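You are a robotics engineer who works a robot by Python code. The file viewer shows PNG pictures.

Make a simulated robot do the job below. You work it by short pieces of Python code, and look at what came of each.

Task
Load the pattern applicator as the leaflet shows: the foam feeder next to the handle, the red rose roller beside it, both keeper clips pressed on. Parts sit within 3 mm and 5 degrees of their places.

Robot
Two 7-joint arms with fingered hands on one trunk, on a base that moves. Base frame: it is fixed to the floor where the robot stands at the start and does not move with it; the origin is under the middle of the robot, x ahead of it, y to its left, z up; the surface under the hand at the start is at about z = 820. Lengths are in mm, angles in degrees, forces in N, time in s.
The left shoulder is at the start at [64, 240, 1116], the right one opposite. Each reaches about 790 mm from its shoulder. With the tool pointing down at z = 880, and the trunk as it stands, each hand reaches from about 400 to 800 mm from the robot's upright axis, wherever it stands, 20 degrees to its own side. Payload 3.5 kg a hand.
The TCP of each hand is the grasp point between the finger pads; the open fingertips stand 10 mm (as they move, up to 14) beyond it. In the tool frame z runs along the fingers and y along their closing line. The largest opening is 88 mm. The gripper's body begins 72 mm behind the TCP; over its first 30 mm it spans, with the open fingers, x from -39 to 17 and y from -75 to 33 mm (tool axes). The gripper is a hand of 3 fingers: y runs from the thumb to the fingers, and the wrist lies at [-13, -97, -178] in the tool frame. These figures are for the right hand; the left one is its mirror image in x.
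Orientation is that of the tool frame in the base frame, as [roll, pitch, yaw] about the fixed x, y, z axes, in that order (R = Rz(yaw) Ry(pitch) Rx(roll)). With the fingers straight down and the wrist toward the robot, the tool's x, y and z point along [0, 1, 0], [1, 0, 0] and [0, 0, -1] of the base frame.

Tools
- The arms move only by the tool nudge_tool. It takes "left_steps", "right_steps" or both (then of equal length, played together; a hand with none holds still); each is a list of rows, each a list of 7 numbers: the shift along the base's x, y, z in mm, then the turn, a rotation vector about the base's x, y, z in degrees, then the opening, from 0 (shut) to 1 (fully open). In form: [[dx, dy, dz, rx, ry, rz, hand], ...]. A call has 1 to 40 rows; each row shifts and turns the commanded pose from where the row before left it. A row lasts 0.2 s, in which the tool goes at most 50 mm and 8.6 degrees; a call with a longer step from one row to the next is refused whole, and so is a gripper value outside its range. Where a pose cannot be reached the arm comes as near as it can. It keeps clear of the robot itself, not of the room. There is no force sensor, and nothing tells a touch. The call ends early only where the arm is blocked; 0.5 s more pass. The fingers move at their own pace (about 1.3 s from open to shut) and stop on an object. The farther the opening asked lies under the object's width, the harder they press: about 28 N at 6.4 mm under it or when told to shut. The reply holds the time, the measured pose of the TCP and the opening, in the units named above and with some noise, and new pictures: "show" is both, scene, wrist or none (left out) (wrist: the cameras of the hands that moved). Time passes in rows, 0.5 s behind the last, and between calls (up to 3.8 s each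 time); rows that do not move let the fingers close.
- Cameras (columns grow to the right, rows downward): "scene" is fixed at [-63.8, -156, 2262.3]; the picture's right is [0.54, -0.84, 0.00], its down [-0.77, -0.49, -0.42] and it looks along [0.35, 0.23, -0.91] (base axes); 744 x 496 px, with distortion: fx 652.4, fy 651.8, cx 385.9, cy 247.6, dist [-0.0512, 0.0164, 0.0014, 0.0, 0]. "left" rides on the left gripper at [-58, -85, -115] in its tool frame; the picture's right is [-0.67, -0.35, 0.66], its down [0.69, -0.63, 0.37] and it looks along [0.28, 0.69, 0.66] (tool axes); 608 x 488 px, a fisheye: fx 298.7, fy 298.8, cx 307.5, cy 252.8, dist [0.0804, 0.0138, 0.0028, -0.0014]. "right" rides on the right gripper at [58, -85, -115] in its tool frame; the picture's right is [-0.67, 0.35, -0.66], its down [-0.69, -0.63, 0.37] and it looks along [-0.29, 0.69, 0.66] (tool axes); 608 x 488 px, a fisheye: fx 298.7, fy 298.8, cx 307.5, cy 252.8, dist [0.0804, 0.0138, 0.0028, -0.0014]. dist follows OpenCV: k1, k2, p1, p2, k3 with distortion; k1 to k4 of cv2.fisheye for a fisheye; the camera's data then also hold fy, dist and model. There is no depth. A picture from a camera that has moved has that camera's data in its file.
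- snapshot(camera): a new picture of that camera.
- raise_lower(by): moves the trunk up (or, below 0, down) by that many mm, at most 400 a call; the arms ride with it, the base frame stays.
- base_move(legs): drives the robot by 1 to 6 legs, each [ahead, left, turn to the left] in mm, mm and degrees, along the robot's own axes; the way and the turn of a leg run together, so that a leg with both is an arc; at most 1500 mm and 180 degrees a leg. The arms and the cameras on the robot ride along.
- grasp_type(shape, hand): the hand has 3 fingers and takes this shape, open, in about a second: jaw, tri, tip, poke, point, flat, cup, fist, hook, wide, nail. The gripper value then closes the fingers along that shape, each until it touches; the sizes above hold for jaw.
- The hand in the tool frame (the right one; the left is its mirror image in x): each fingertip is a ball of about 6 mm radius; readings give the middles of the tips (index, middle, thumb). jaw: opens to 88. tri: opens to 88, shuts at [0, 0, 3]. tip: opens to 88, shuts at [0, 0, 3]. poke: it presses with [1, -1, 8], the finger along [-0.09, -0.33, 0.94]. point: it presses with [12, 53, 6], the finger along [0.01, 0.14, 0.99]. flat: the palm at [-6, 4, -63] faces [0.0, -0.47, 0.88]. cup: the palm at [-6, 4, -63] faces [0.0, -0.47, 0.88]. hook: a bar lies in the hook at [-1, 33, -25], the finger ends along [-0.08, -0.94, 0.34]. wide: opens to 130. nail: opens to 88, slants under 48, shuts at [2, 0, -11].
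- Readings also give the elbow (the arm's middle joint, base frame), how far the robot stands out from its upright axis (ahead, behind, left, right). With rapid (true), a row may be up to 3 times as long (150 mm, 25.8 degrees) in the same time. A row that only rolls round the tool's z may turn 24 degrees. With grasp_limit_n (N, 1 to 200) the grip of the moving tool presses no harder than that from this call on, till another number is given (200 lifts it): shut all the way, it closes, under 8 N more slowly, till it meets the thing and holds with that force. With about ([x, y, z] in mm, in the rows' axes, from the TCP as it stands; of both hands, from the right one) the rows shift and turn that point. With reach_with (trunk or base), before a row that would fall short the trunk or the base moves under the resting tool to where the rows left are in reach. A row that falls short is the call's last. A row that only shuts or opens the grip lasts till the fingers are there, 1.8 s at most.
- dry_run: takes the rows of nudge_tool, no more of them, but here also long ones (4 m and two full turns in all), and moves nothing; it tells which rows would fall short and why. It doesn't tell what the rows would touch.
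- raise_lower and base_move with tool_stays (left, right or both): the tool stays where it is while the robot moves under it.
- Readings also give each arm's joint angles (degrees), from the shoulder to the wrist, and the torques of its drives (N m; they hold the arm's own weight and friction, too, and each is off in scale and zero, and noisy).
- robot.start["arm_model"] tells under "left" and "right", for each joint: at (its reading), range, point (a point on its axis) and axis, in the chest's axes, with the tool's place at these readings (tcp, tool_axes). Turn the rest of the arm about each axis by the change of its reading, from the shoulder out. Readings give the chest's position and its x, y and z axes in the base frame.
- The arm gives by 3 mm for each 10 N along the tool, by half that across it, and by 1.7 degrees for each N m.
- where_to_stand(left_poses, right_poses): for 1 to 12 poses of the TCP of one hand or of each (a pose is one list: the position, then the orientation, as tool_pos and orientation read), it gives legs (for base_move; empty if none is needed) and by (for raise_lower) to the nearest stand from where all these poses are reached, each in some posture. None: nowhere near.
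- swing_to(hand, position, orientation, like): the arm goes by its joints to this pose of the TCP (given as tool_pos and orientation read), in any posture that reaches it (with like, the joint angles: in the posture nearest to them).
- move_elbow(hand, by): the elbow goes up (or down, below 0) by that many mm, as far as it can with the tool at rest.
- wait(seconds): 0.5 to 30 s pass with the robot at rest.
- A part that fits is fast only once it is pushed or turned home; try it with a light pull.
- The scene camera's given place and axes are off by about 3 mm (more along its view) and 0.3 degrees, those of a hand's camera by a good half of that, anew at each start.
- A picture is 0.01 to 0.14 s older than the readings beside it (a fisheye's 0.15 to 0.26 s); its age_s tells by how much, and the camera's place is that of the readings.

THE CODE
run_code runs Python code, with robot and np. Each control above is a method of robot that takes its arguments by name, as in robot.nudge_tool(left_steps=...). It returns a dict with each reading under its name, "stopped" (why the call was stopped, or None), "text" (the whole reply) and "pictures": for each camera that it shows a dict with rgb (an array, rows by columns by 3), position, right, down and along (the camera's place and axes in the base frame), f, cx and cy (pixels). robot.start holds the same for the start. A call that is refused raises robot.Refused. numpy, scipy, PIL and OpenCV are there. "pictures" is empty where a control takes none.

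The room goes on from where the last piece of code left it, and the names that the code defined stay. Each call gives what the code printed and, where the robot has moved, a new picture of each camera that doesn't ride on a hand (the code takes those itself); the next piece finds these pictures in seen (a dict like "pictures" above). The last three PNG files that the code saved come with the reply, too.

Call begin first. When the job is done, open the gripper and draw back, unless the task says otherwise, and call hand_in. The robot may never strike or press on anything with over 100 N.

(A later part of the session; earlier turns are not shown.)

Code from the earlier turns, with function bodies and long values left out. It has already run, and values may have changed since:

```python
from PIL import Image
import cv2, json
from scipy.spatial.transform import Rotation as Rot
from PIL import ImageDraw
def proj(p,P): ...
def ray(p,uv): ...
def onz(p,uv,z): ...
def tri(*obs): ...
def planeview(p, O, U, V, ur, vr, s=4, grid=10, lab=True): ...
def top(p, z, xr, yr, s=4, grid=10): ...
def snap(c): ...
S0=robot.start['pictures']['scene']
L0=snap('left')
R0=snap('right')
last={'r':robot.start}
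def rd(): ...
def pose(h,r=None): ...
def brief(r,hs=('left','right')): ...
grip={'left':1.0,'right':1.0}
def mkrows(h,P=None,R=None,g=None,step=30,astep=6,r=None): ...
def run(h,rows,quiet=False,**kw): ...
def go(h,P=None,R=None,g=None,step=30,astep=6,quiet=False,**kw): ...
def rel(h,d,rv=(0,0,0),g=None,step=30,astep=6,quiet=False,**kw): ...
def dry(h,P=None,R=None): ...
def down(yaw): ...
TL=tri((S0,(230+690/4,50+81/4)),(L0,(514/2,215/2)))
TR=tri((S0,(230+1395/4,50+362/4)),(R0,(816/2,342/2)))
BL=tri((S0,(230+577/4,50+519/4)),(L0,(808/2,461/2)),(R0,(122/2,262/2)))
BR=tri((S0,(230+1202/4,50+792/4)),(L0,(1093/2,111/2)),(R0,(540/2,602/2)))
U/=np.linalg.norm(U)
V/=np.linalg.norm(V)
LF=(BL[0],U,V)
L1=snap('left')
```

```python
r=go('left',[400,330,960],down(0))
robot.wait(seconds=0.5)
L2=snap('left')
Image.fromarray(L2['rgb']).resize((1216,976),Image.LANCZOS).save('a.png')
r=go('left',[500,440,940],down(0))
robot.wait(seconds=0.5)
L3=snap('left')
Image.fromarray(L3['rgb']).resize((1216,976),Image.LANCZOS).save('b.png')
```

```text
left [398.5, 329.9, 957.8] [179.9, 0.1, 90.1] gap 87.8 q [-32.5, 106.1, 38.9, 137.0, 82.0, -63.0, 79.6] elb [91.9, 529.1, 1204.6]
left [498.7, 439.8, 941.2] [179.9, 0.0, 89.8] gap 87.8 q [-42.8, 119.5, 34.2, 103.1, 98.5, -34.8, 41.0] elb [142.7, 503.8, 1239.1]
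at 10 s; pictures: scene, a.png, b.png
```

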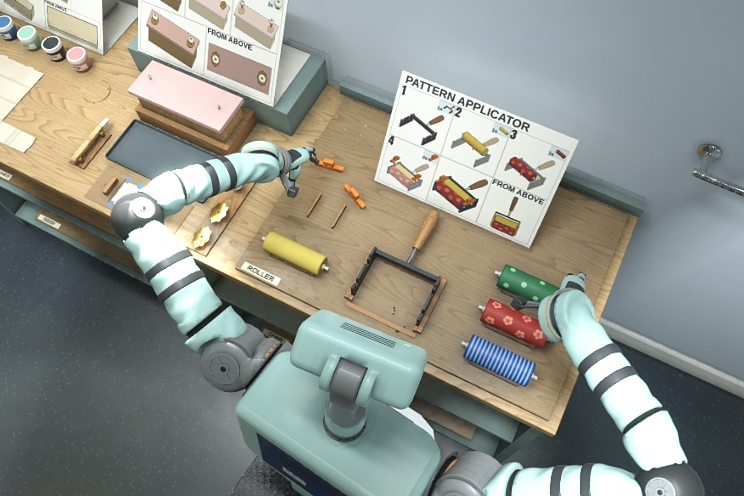

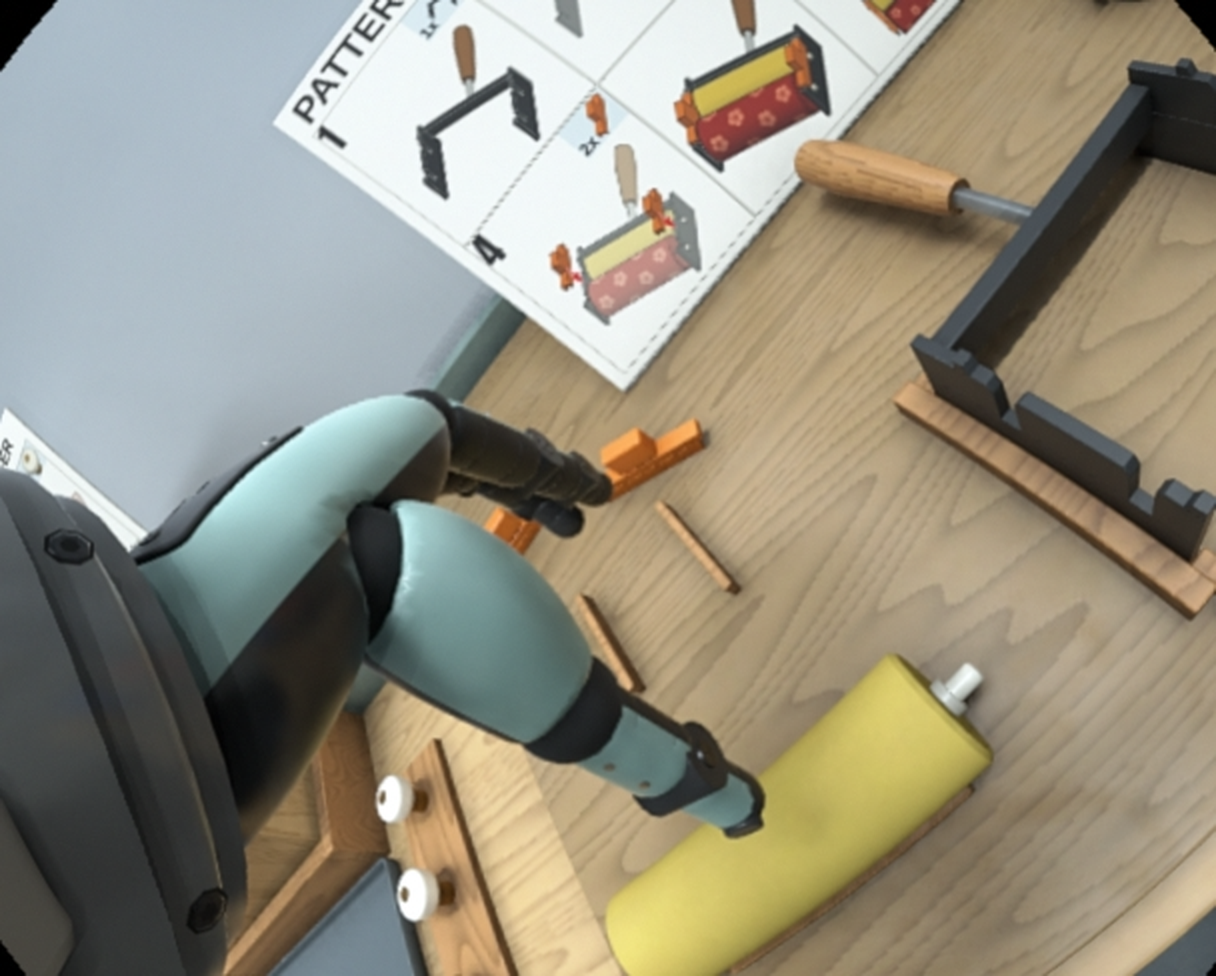

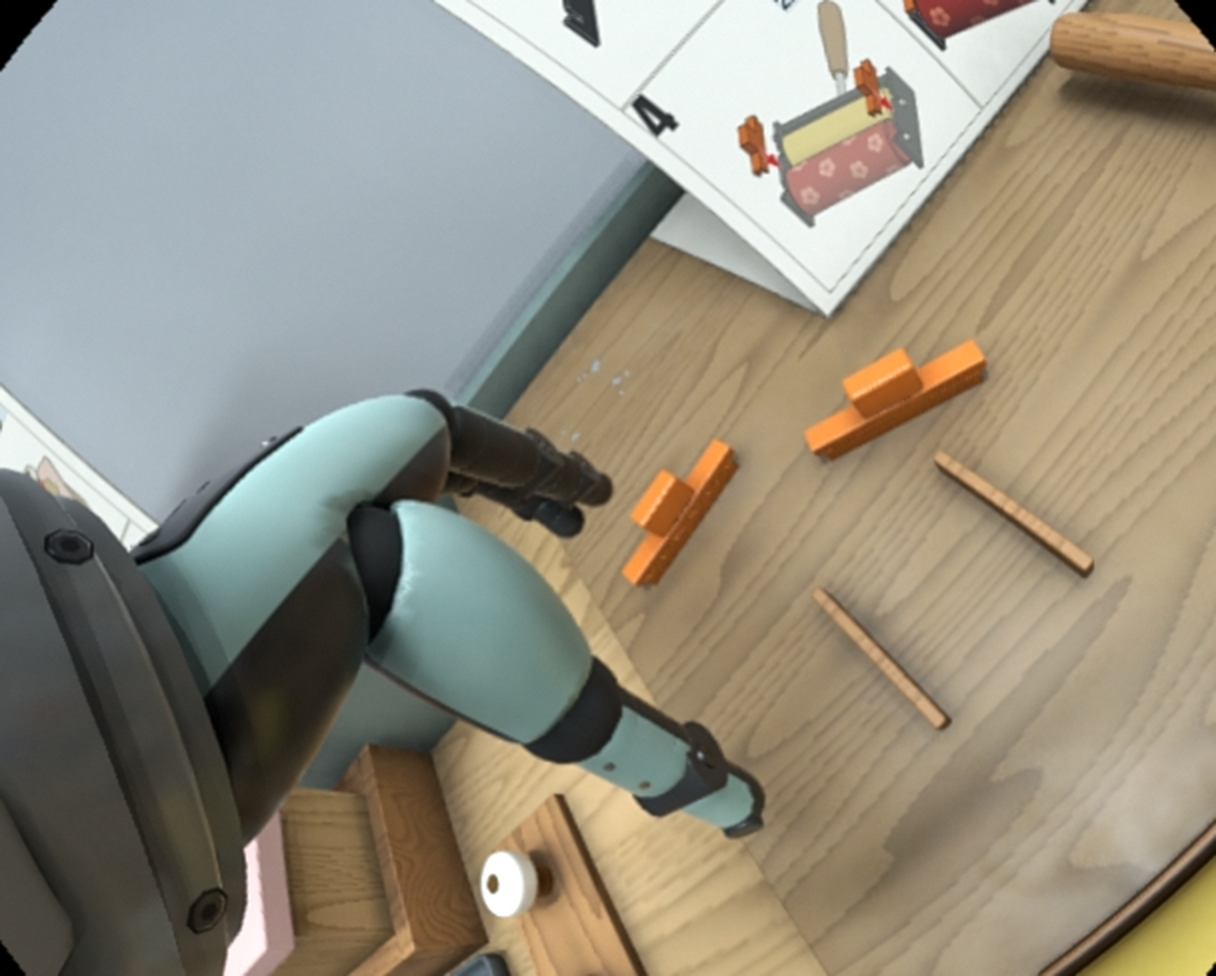

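```python
views={}
def look(h,name):
    r=robot.wait(seconds=0.6); last['r']={**last['r'],**r}
    r=robot.snapshot(camera=h); p=dict(r['pictures'][h]); 
    if h+'_tool_pos' in r: last['r']={**last['r'],**r}
    p['tcp'],p['R']=pose(h); p['hand']=h
    views[name]=p
    return p
def show(p,fn,box=None,s=2):
    im=Image.fromarray(p['rgb'])
    if box: im=im.crop(box)
    im=im.resize((int(im.size[0]*s),int(im.size[1]*s)),Image.BICUBIC)
    if fn: im.save(fn)
    return im
print(robot.snapshot(camera='left').keys())
p=look('left','c1')
go('left',[560,470,900],down(0)); p=look('left','c2'); show(p,'a.png')
go('left',[540,440,900],down(-35)); p=look('left','c3'); show(p,'b.png')
go('left',[560,400,900],down(30)); p=look('left','c4'); show(p,'c.png')
```

```text
dict_keys(['stopped', 'text', 'taken', 'pictures'])
left [561.4, 470.9, 898.9] [179.9, 0.0, 89.8] gap 87.8 q [-63.6, 134.7, 41.0, 80.5, 126.4, -22.0, 11.4] elb [215.0, 469.1, 1228.3]
left [545.4, 446.6, 901.2] [-179.7, -0.4, 66.1] gap 87.8 q [-67.1, 132.7, 45.9, 78.7, 160.9, -31.0, -38.2] elb [205.3, 471.0, 1218.4]
left [558.3, 400.4, 900.0] [179.8, -0.2, 119.8] gap 87.8 q [-52.3, 146.6, 32.8, 95.1, 82.5, -40.5, 103.9] elb [249.4, 420.6, 1259.1]
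at 19 s; pictures: scene, a.png, b.png, c.png
```

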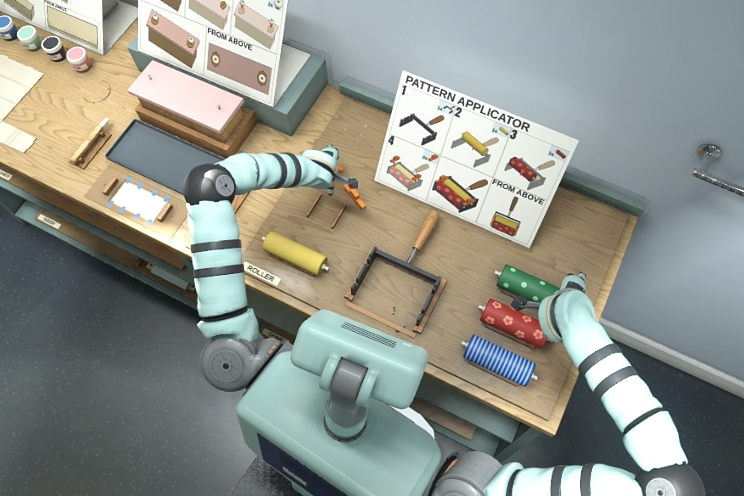

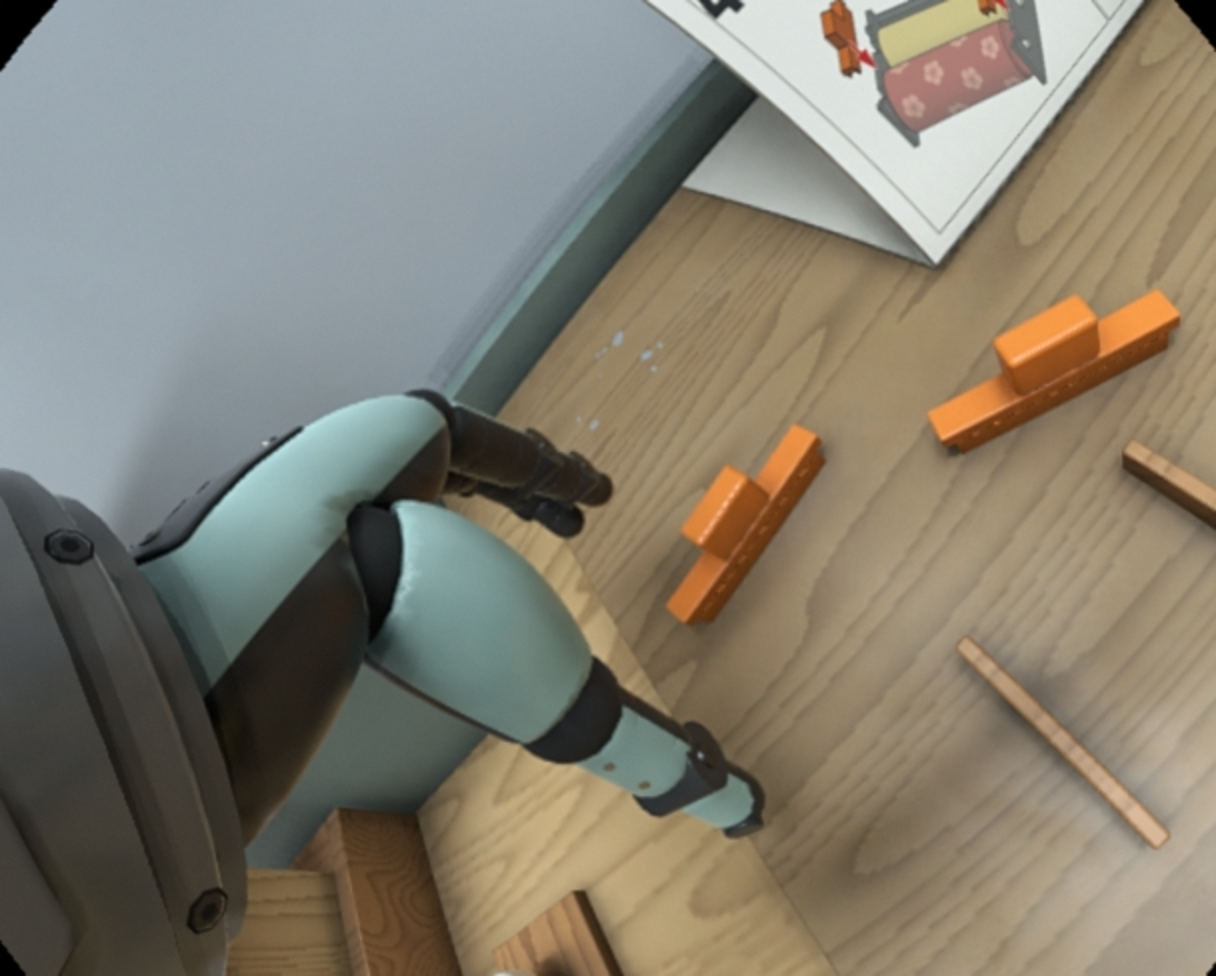

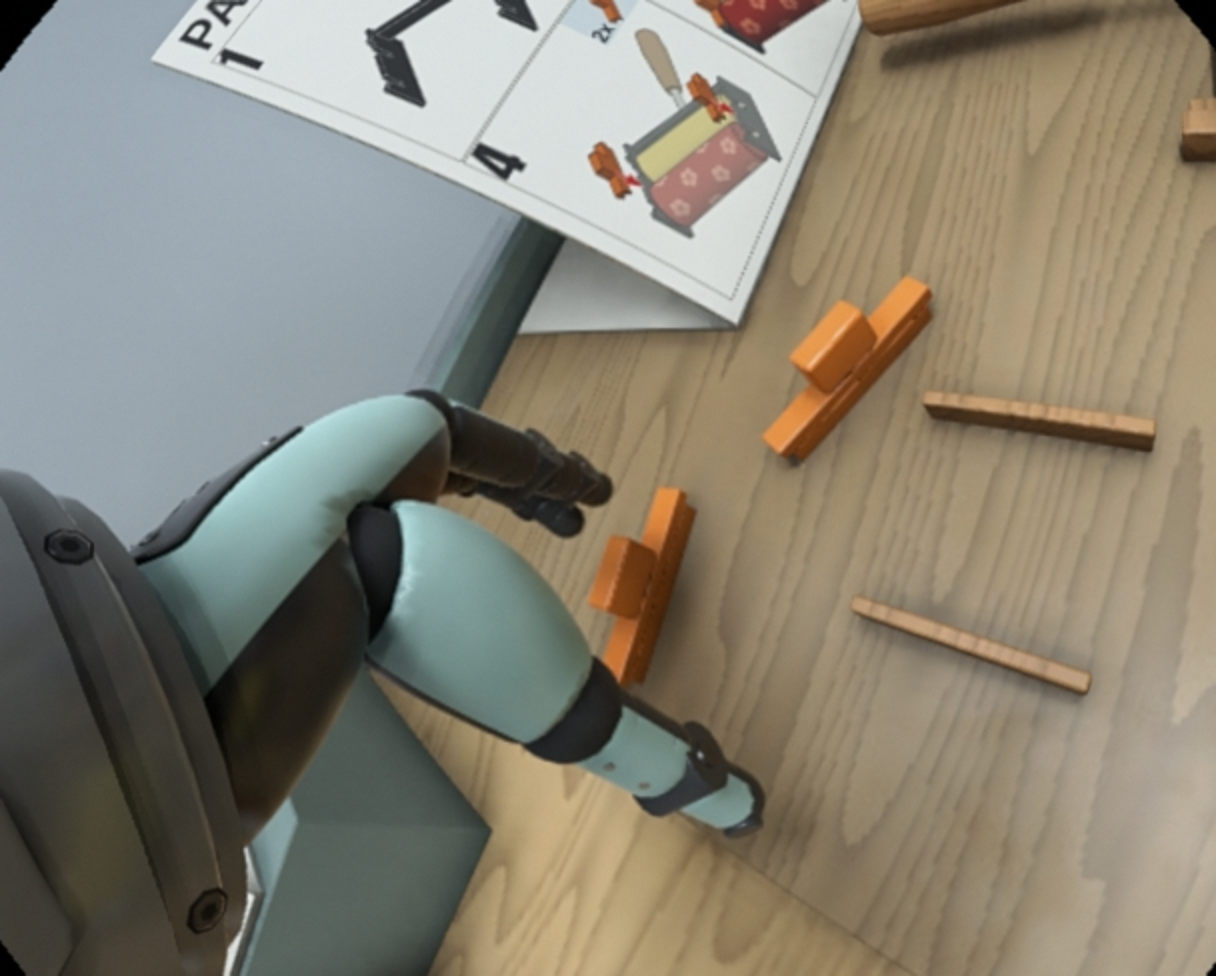

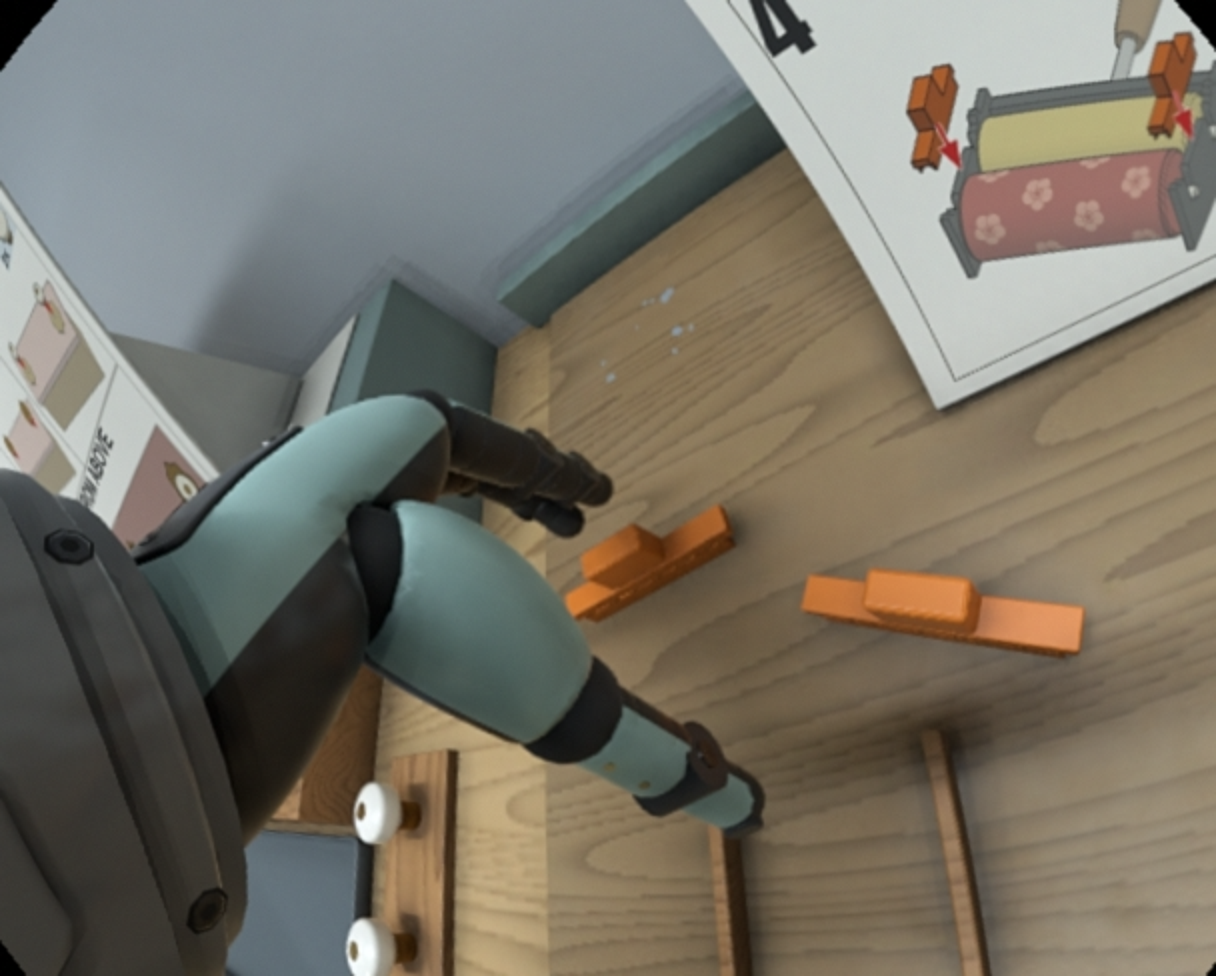

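```python
def brief(r,hs=('left','right')):
    if r.get('stopped'): print('STOPPED:',r['stopped'])
    t=[l for l in r['text'].split('\n') if not any(l.startswith(k) for k in ['t:','left_','right_','trunk travel','robot x','stands out','chest'])]
    if any(t): print(' | '.join(t))
    for h in hs:
        if h+'_tool_pos' in r:
            print(h,r[h+'_tool_pos'],r[h+'_orientation'],'gap',r[h+'_finger_gap'],'q',r[h+'_joint angles'],'elb',r[h+'_elbow'])
go('left',[520,380,960],down(15))
go('left',[450,300,930],down(15)); p=look('left','f1'); show(p,'a.png')
go('left',[420,230,940],down(15)); p=look('left','f2'); show(p,'b.png')
go('left',[420,130,940],down(15)); p=look('left','f3'); show(p,'c.png')
```

```text
left joints allow a turn about the tool's z of: [20.0, -70.0]
left [520.0, 379.3, 960.9] [-179.9, 0.2, 105.3] gap 87.8 q [-40.8, 131.1, 36.9, 107.8, 87.8, -47.2, 83.5] elb [185.5, 469.4, 1265.4]
left joints allow a turn about the tool's z of: [30.0, -50.0]
left [450.6, 299.5, 929.3] [180.0, 0.1, 104.9] gap 87.8 q [-41.5, 133.1, 38.6, 128.7, 72.4, -58.4, 115.0] elb [188.8, 460.7, 1272.1]
left joints allow a turn about the tool's z of: [40.0, -30.0]
left [420.3, 231.1, 939.6] [-179.8, -0.4, 104.9] gap 87.8 q [-43.6, 141.1, 48.7, 136.0, 78.8, -70.3, 130.6] elb [220.5, 431.8, 1283.5]
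left hand out of reach, approached as far as the arm can: row 3 (row 3: joint 1, 2 at its end (1 is at the shoulder); short by 21.0 mm and 0.0 degrees) | left joints allow a turn about the tool's z of: [60.0, 0.0]
left [420.6, 174.6, 939.2] [-179.9, -0.1, 105.0] gap 87.8 q [-65.4, 146.9, 75.8, 133.2, 85.7, -89.5, 138.4] elb [262.6, 412.9, 1237.4]
at 25 s; pictures: scene, a.png, b.png, c.png
```

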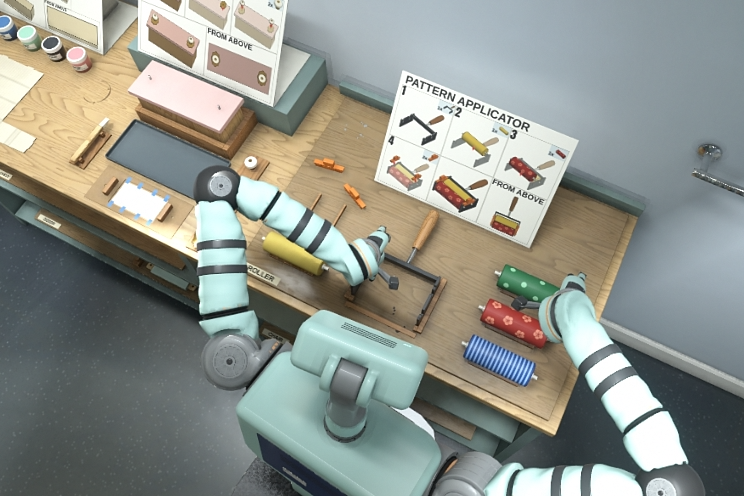

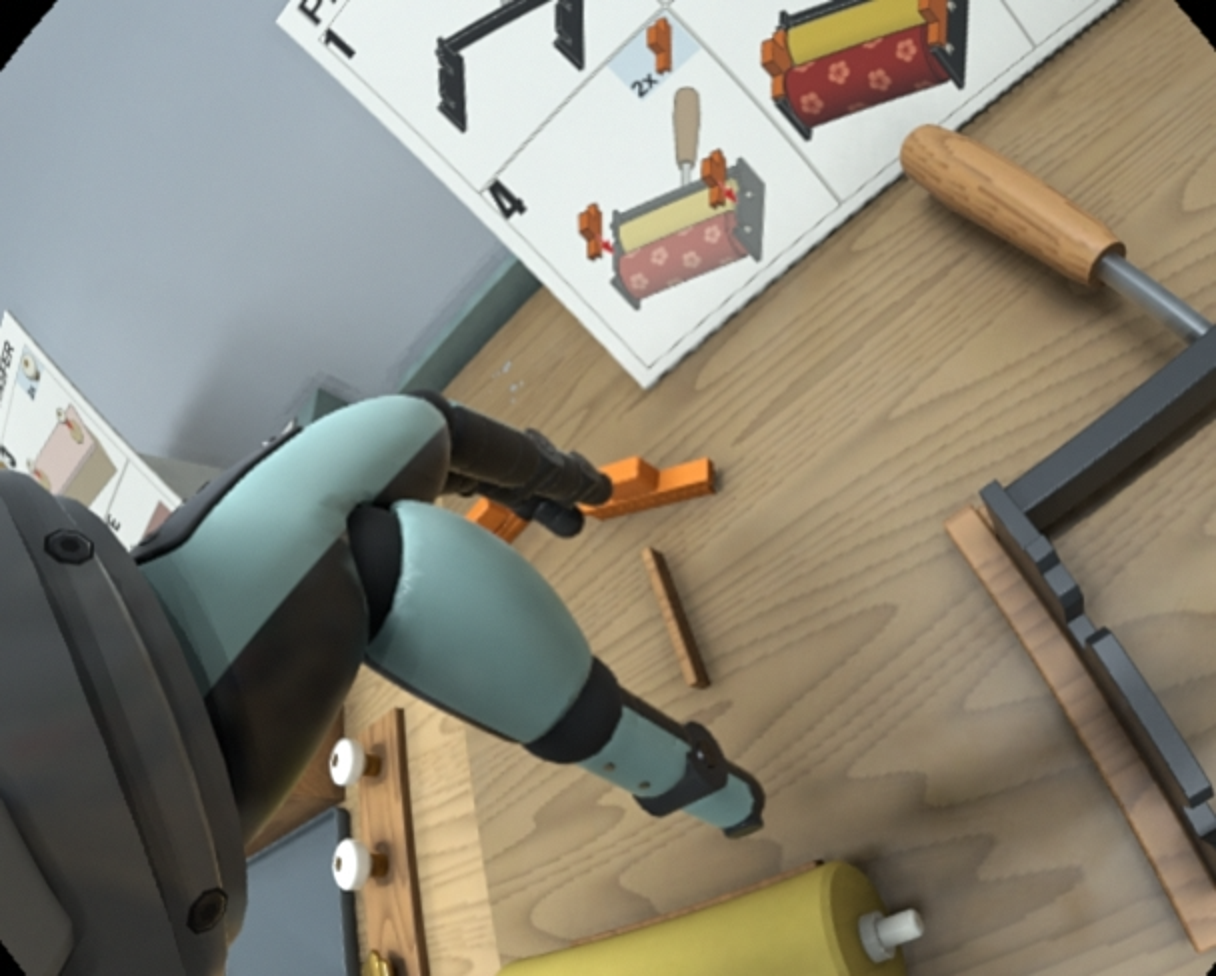

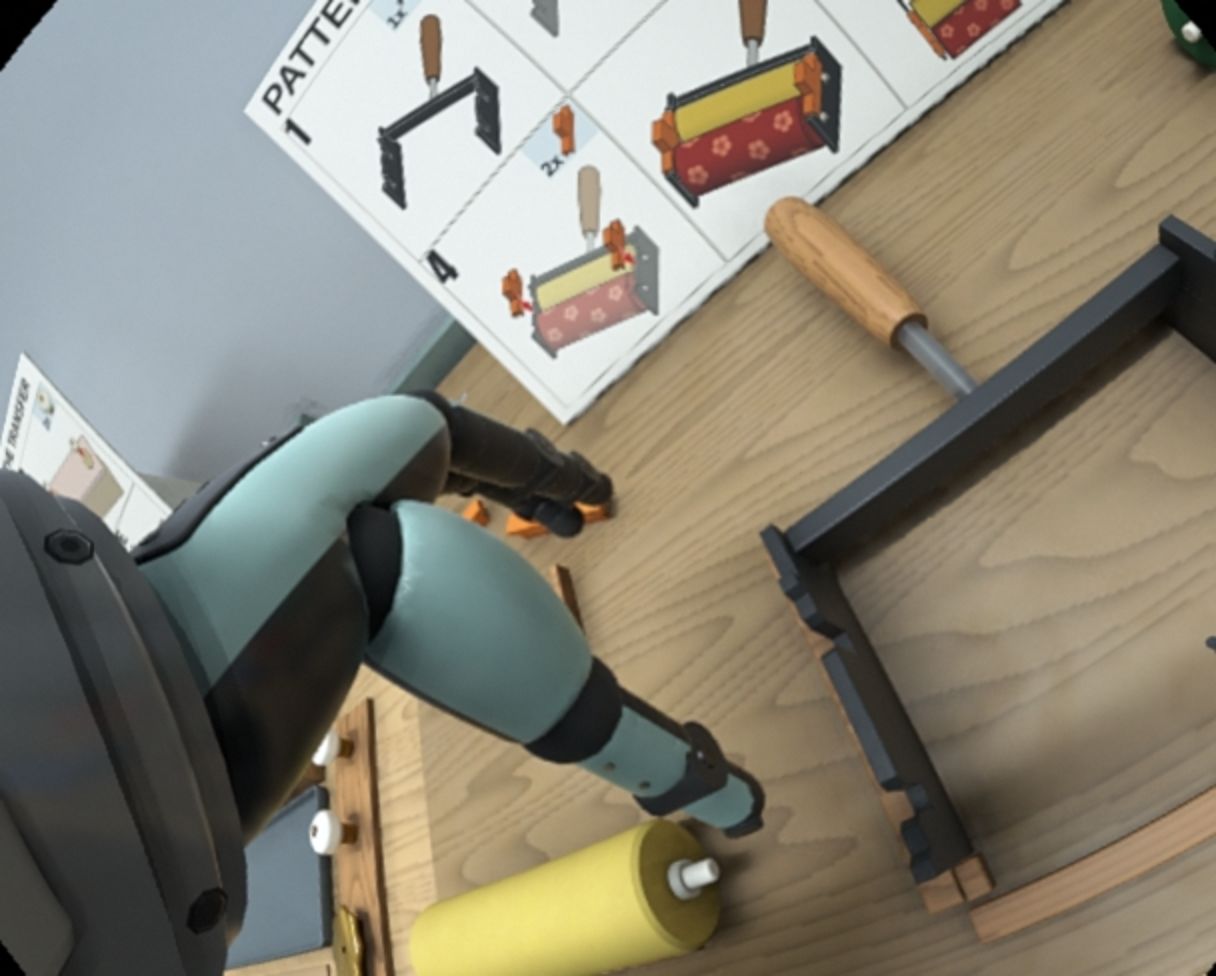

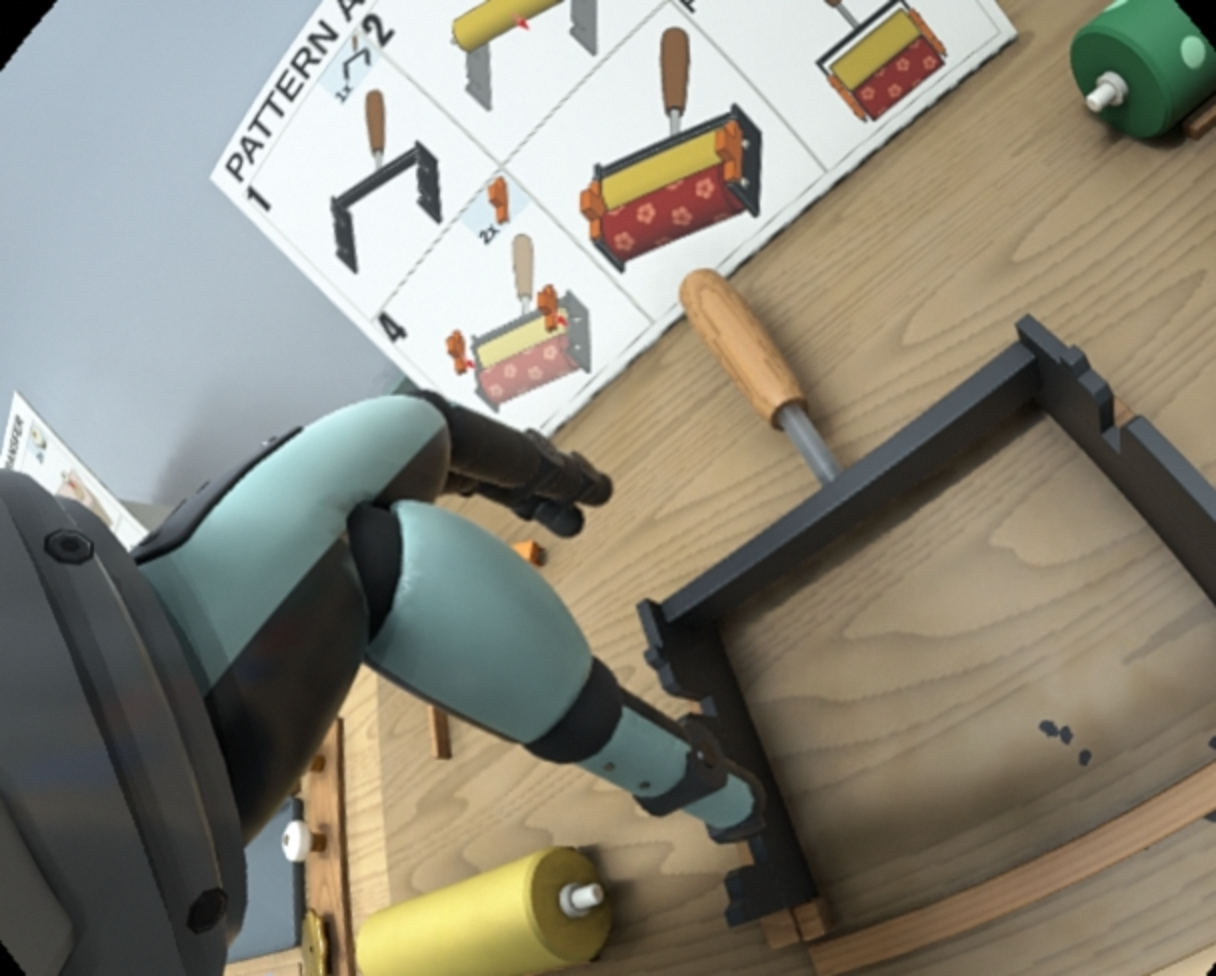

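```python
from scipy.optimize import least_squares
AM=robot.start['arm_model']
def fk(h,q,chest=None,allj=False):
    m=AM[h];R=np.eye(3);t=np.zeros(3);pts=[]
    for i in range(7):
        a=np.array(m['axis'][i]);a=a/np.linalg.norm(a);p=np.array(m['point'][i])
        pts.append(R@p+t)
        Ri=Rot.from_rotvec(a*np.radians(q[i]-m['at'][i])).as_matrix()
        t=R@(p-Ri@p)+t;R=R@Ri
    P=R@np.array(m['tcp'])+t;T=R@np.array(m['tool_axes']).T
    cp,cA=chest if chest is not None else (np.array(rd()['chest position']),np.array(rd()['chest axes']).T)
    if allj: return [cp+cA@x for x in pts]
    return cp+cA@P,Rot.from_matrix(cA@T)
for h in ['left','right']:
    P,R=fk(h,rd()[h+'_joint angles']);print(P.round(1),R.as_euler('xyz',degrees=True).round(1),rd()[h+'_tool_pos'],rd()[h+'_orientation'])
print(rd()['chest position'],rd()['chest axes'],rd()['robot x, y, heading'])
views['L2']={**L2,'hand':'left'};views['L1']={**L1,'hand':'left'};views['L0']={**L0,'hand':'left'}
def montage(ims,cols,fn):
    w=max(i.size[0] for i in ims);hh=max(i.size[1] for i in ims);rows=(len(ims)+cols-1)//cols
    M=Image.new('RGB',(w*cols,hh*rows))
    for k,i in enumerate(ims): M.paste(i,((k%cols)*w,(k//cols)*hh))
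    M.save(fn)
def crop(p,box,s=6,gam=1.0,tick=10):
    a=(255*(p['rgb']/255.)**gam).astype(np.uint8)
    im=Image.fromarray(a).crop(box);im=im.resize((im.size[0]*s,im.size[1]*s),Image.BICUBIC)
    d=ImageDraw.Draw(im,'RGBA')
    if tick:
      for u in range(-(-box[0]//tick)*tick,box[2],tick):
        c=(u-box[0]+.5)*s;d.line([(c,0),(c,8)],fill=(255,255,0,255));d.text((c+2,8),str(u),fill=(255,255,0,255))
      for v in range(-(-box[1]//tick)*tick,box[3],tick):
        c=(v-box[1]+.5)*s;d.line([(0,c),(8,c)],fill=(255,255,0,255));d.text((10,c-4),str(v),fill=(255,255,0,255))
    return im
crop(views['L2'],(440,150,608,320),7,0.7).save('a.png')
crop(views['f1'],(460,225,608,440),6,0.7).save('b.png')
crop(views['f3'],(490,145,608,300),8,0.7).save('c.png')
```

```text
[416.7 174.1 942.9] [179.9  -0.2 105. ] [421.1, 175.0, 939.3] [-179.9, 0.0, 105.0]
[ 464.3 -205.1 1105.2] [179.8  -0.2  89.9] [468.5, -204.3, 1102.4] [-180.0, -0.1, 89.9]
[23.2, 0.8, 1123.1] [[0.985, 0.0, -0.1728], [0.0, 1.0, 0.0001], [0.1728, -0.0001, 0.985]] [-1.5, -0.5, -0.0]
at 25 s; pictures: a.png, b.png, c.png
```

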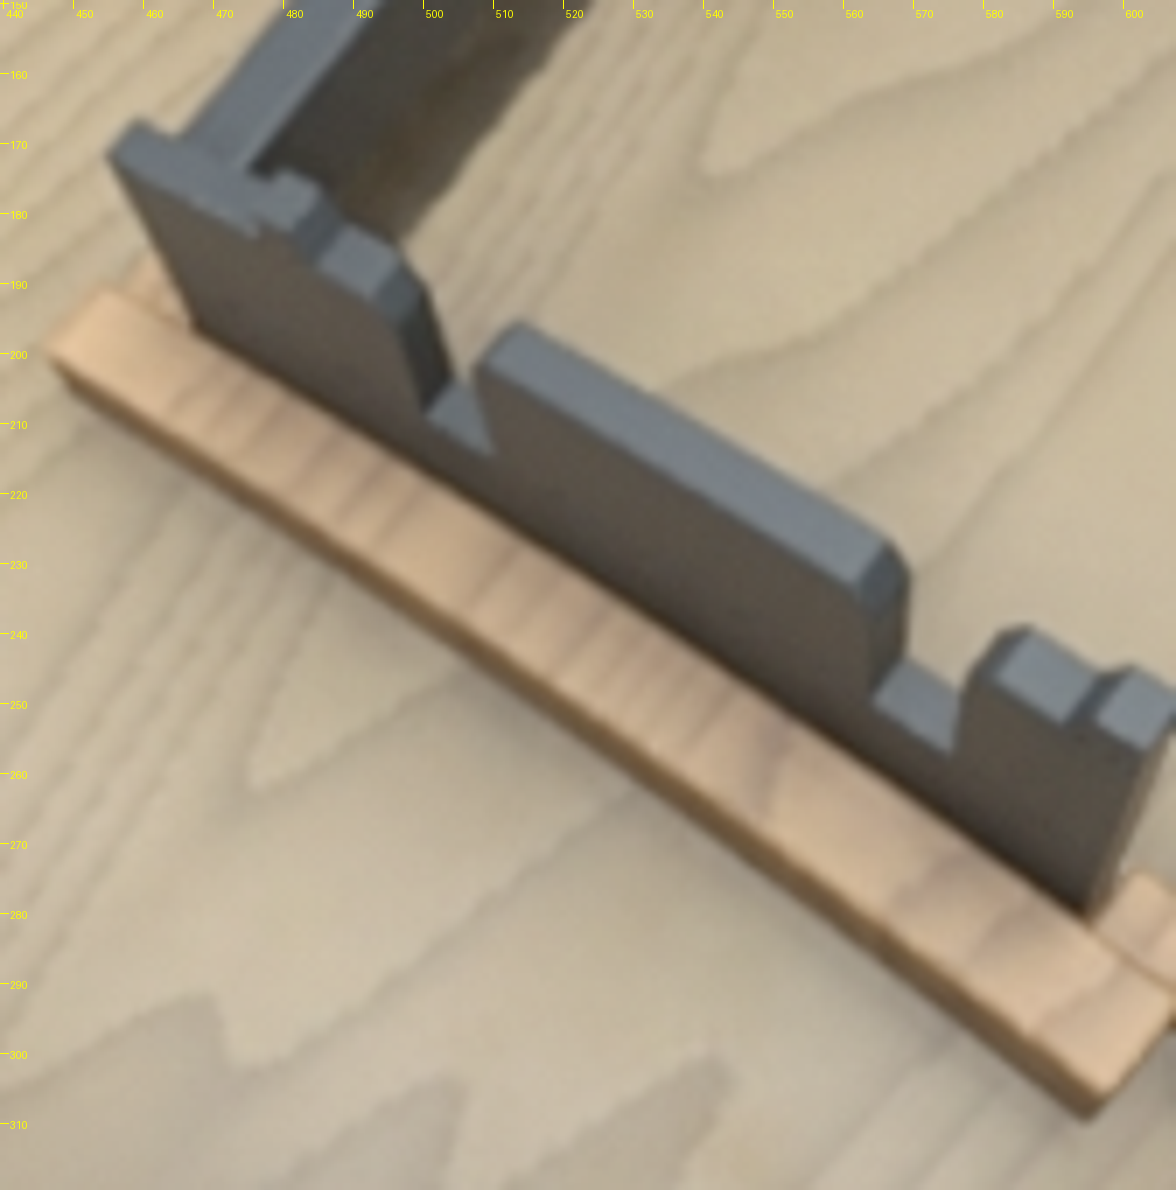

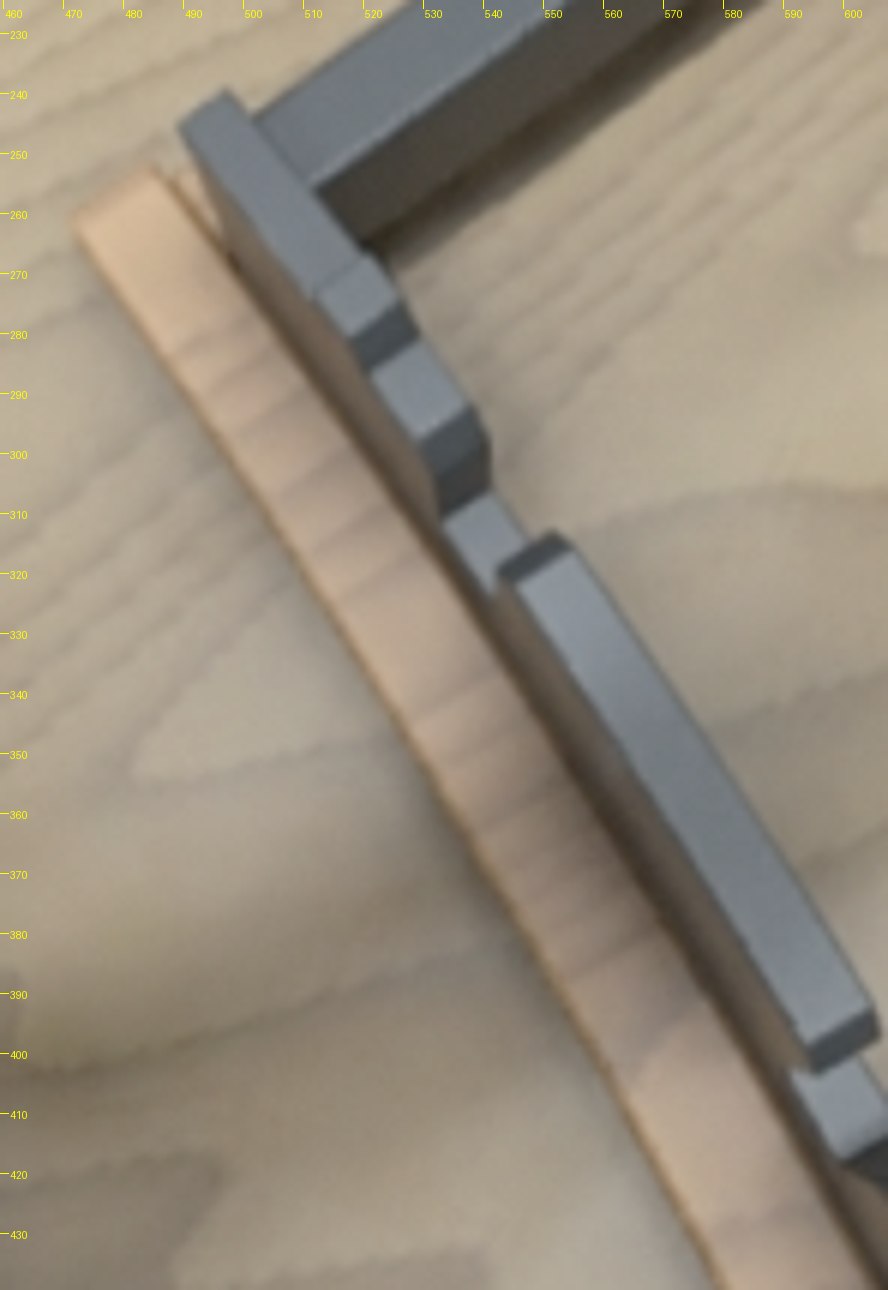

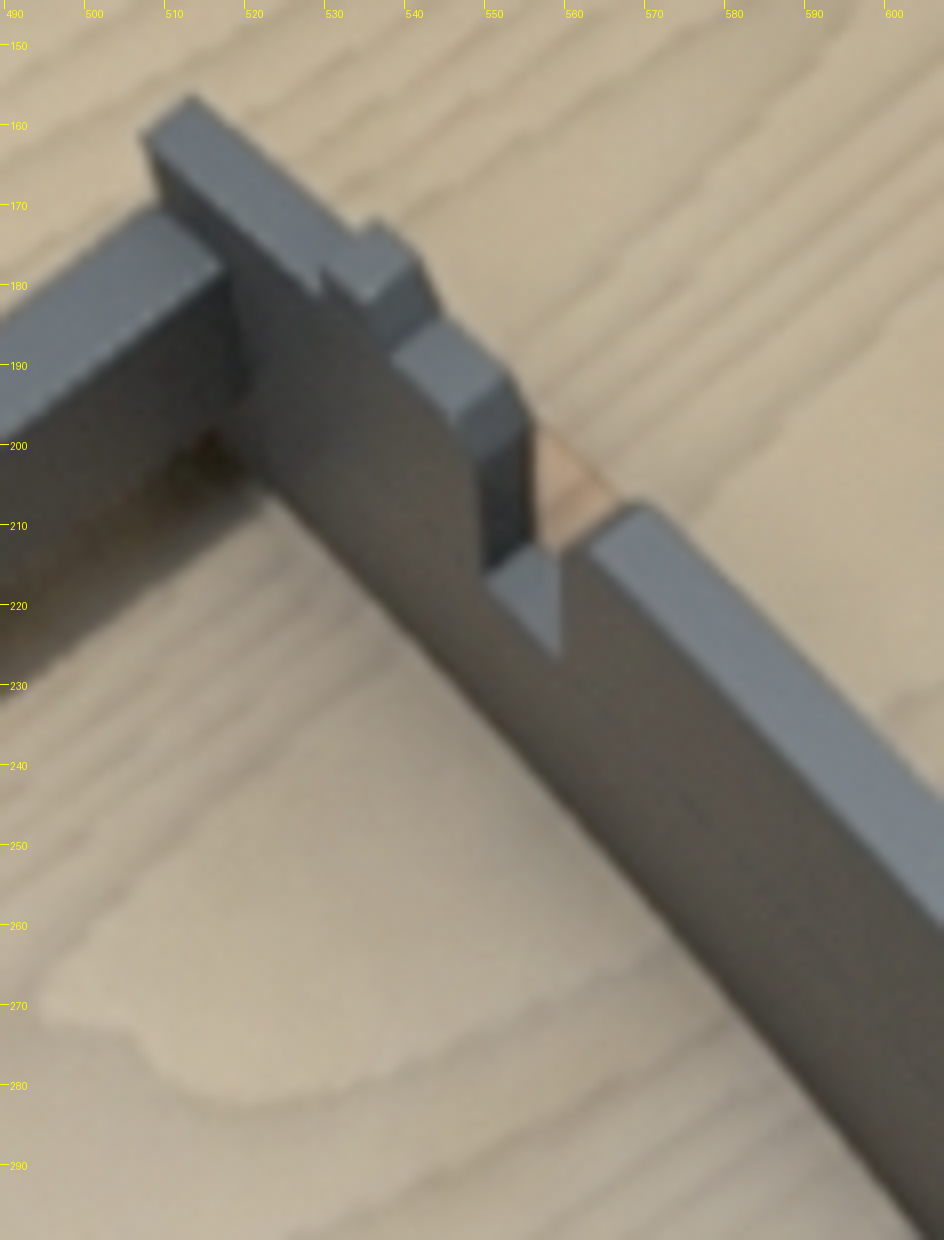

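```python
go('left',[420,260,950],down(10),quiet=True)
go('left',[370,280,950],down(10)); p=look('left','f4'); show(p,'a.png')
go('left',[400,440,960],down(5)); p=look('left','y1'); show(p,'b.png')
dry('right',[420,0,950],down(0))
go('right',[450,-100,1000],down(0)); p=look('right','r1'); show(p,'c.png')
```

```text
left hand out of reach, approached as far as the arm can: row 2 (row 2: joint 1, 4 at its end (1 is at the shoulder); short by 6.0 mm and 0.0 degrees) | left joints allow a turn about the tool's z of: [110.0, -40.0]
left [377.0, 276.3, 947.9] [-179.3, 0.1, 99.6] gap 87.8 q [-61.8, 118.3, 67.6, 144.3, 77.6, -76.6, 113.2] elb [140.6, 507.9, 1228.0]
left joints allow a turn about the tool's z of: [70.0, -80.0]
left [402.2, 442.4, 961.4] [179.6, 0.0, 95.3] gap 87.8 q [-47.2, 93.2, 53.1, 124.0, 90.3, -60.9, 55.3] elb [29.2, 536.6, 1169.0]
every row is in reach
right fingertips at the last pose, as now bent (base frame): [[469.0, 8.0, 948.0], [470.0, -6.0, 947.0], [370.0, 3.0, 949.0]]
right joints allow a turn about the tool's z of: [300.0, -50.0]
right [449.5, -95.8, 1002.4] [-180.0, 0.0, 89.9] gap 87.5 q [136.1, 58.9, -113.8, 130.9, -128.8, 71.4, -94.1] elb [290.9, -354.8, 1325.1]
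at 32 s; pictures: scene, a.png, b.png, c.png
```

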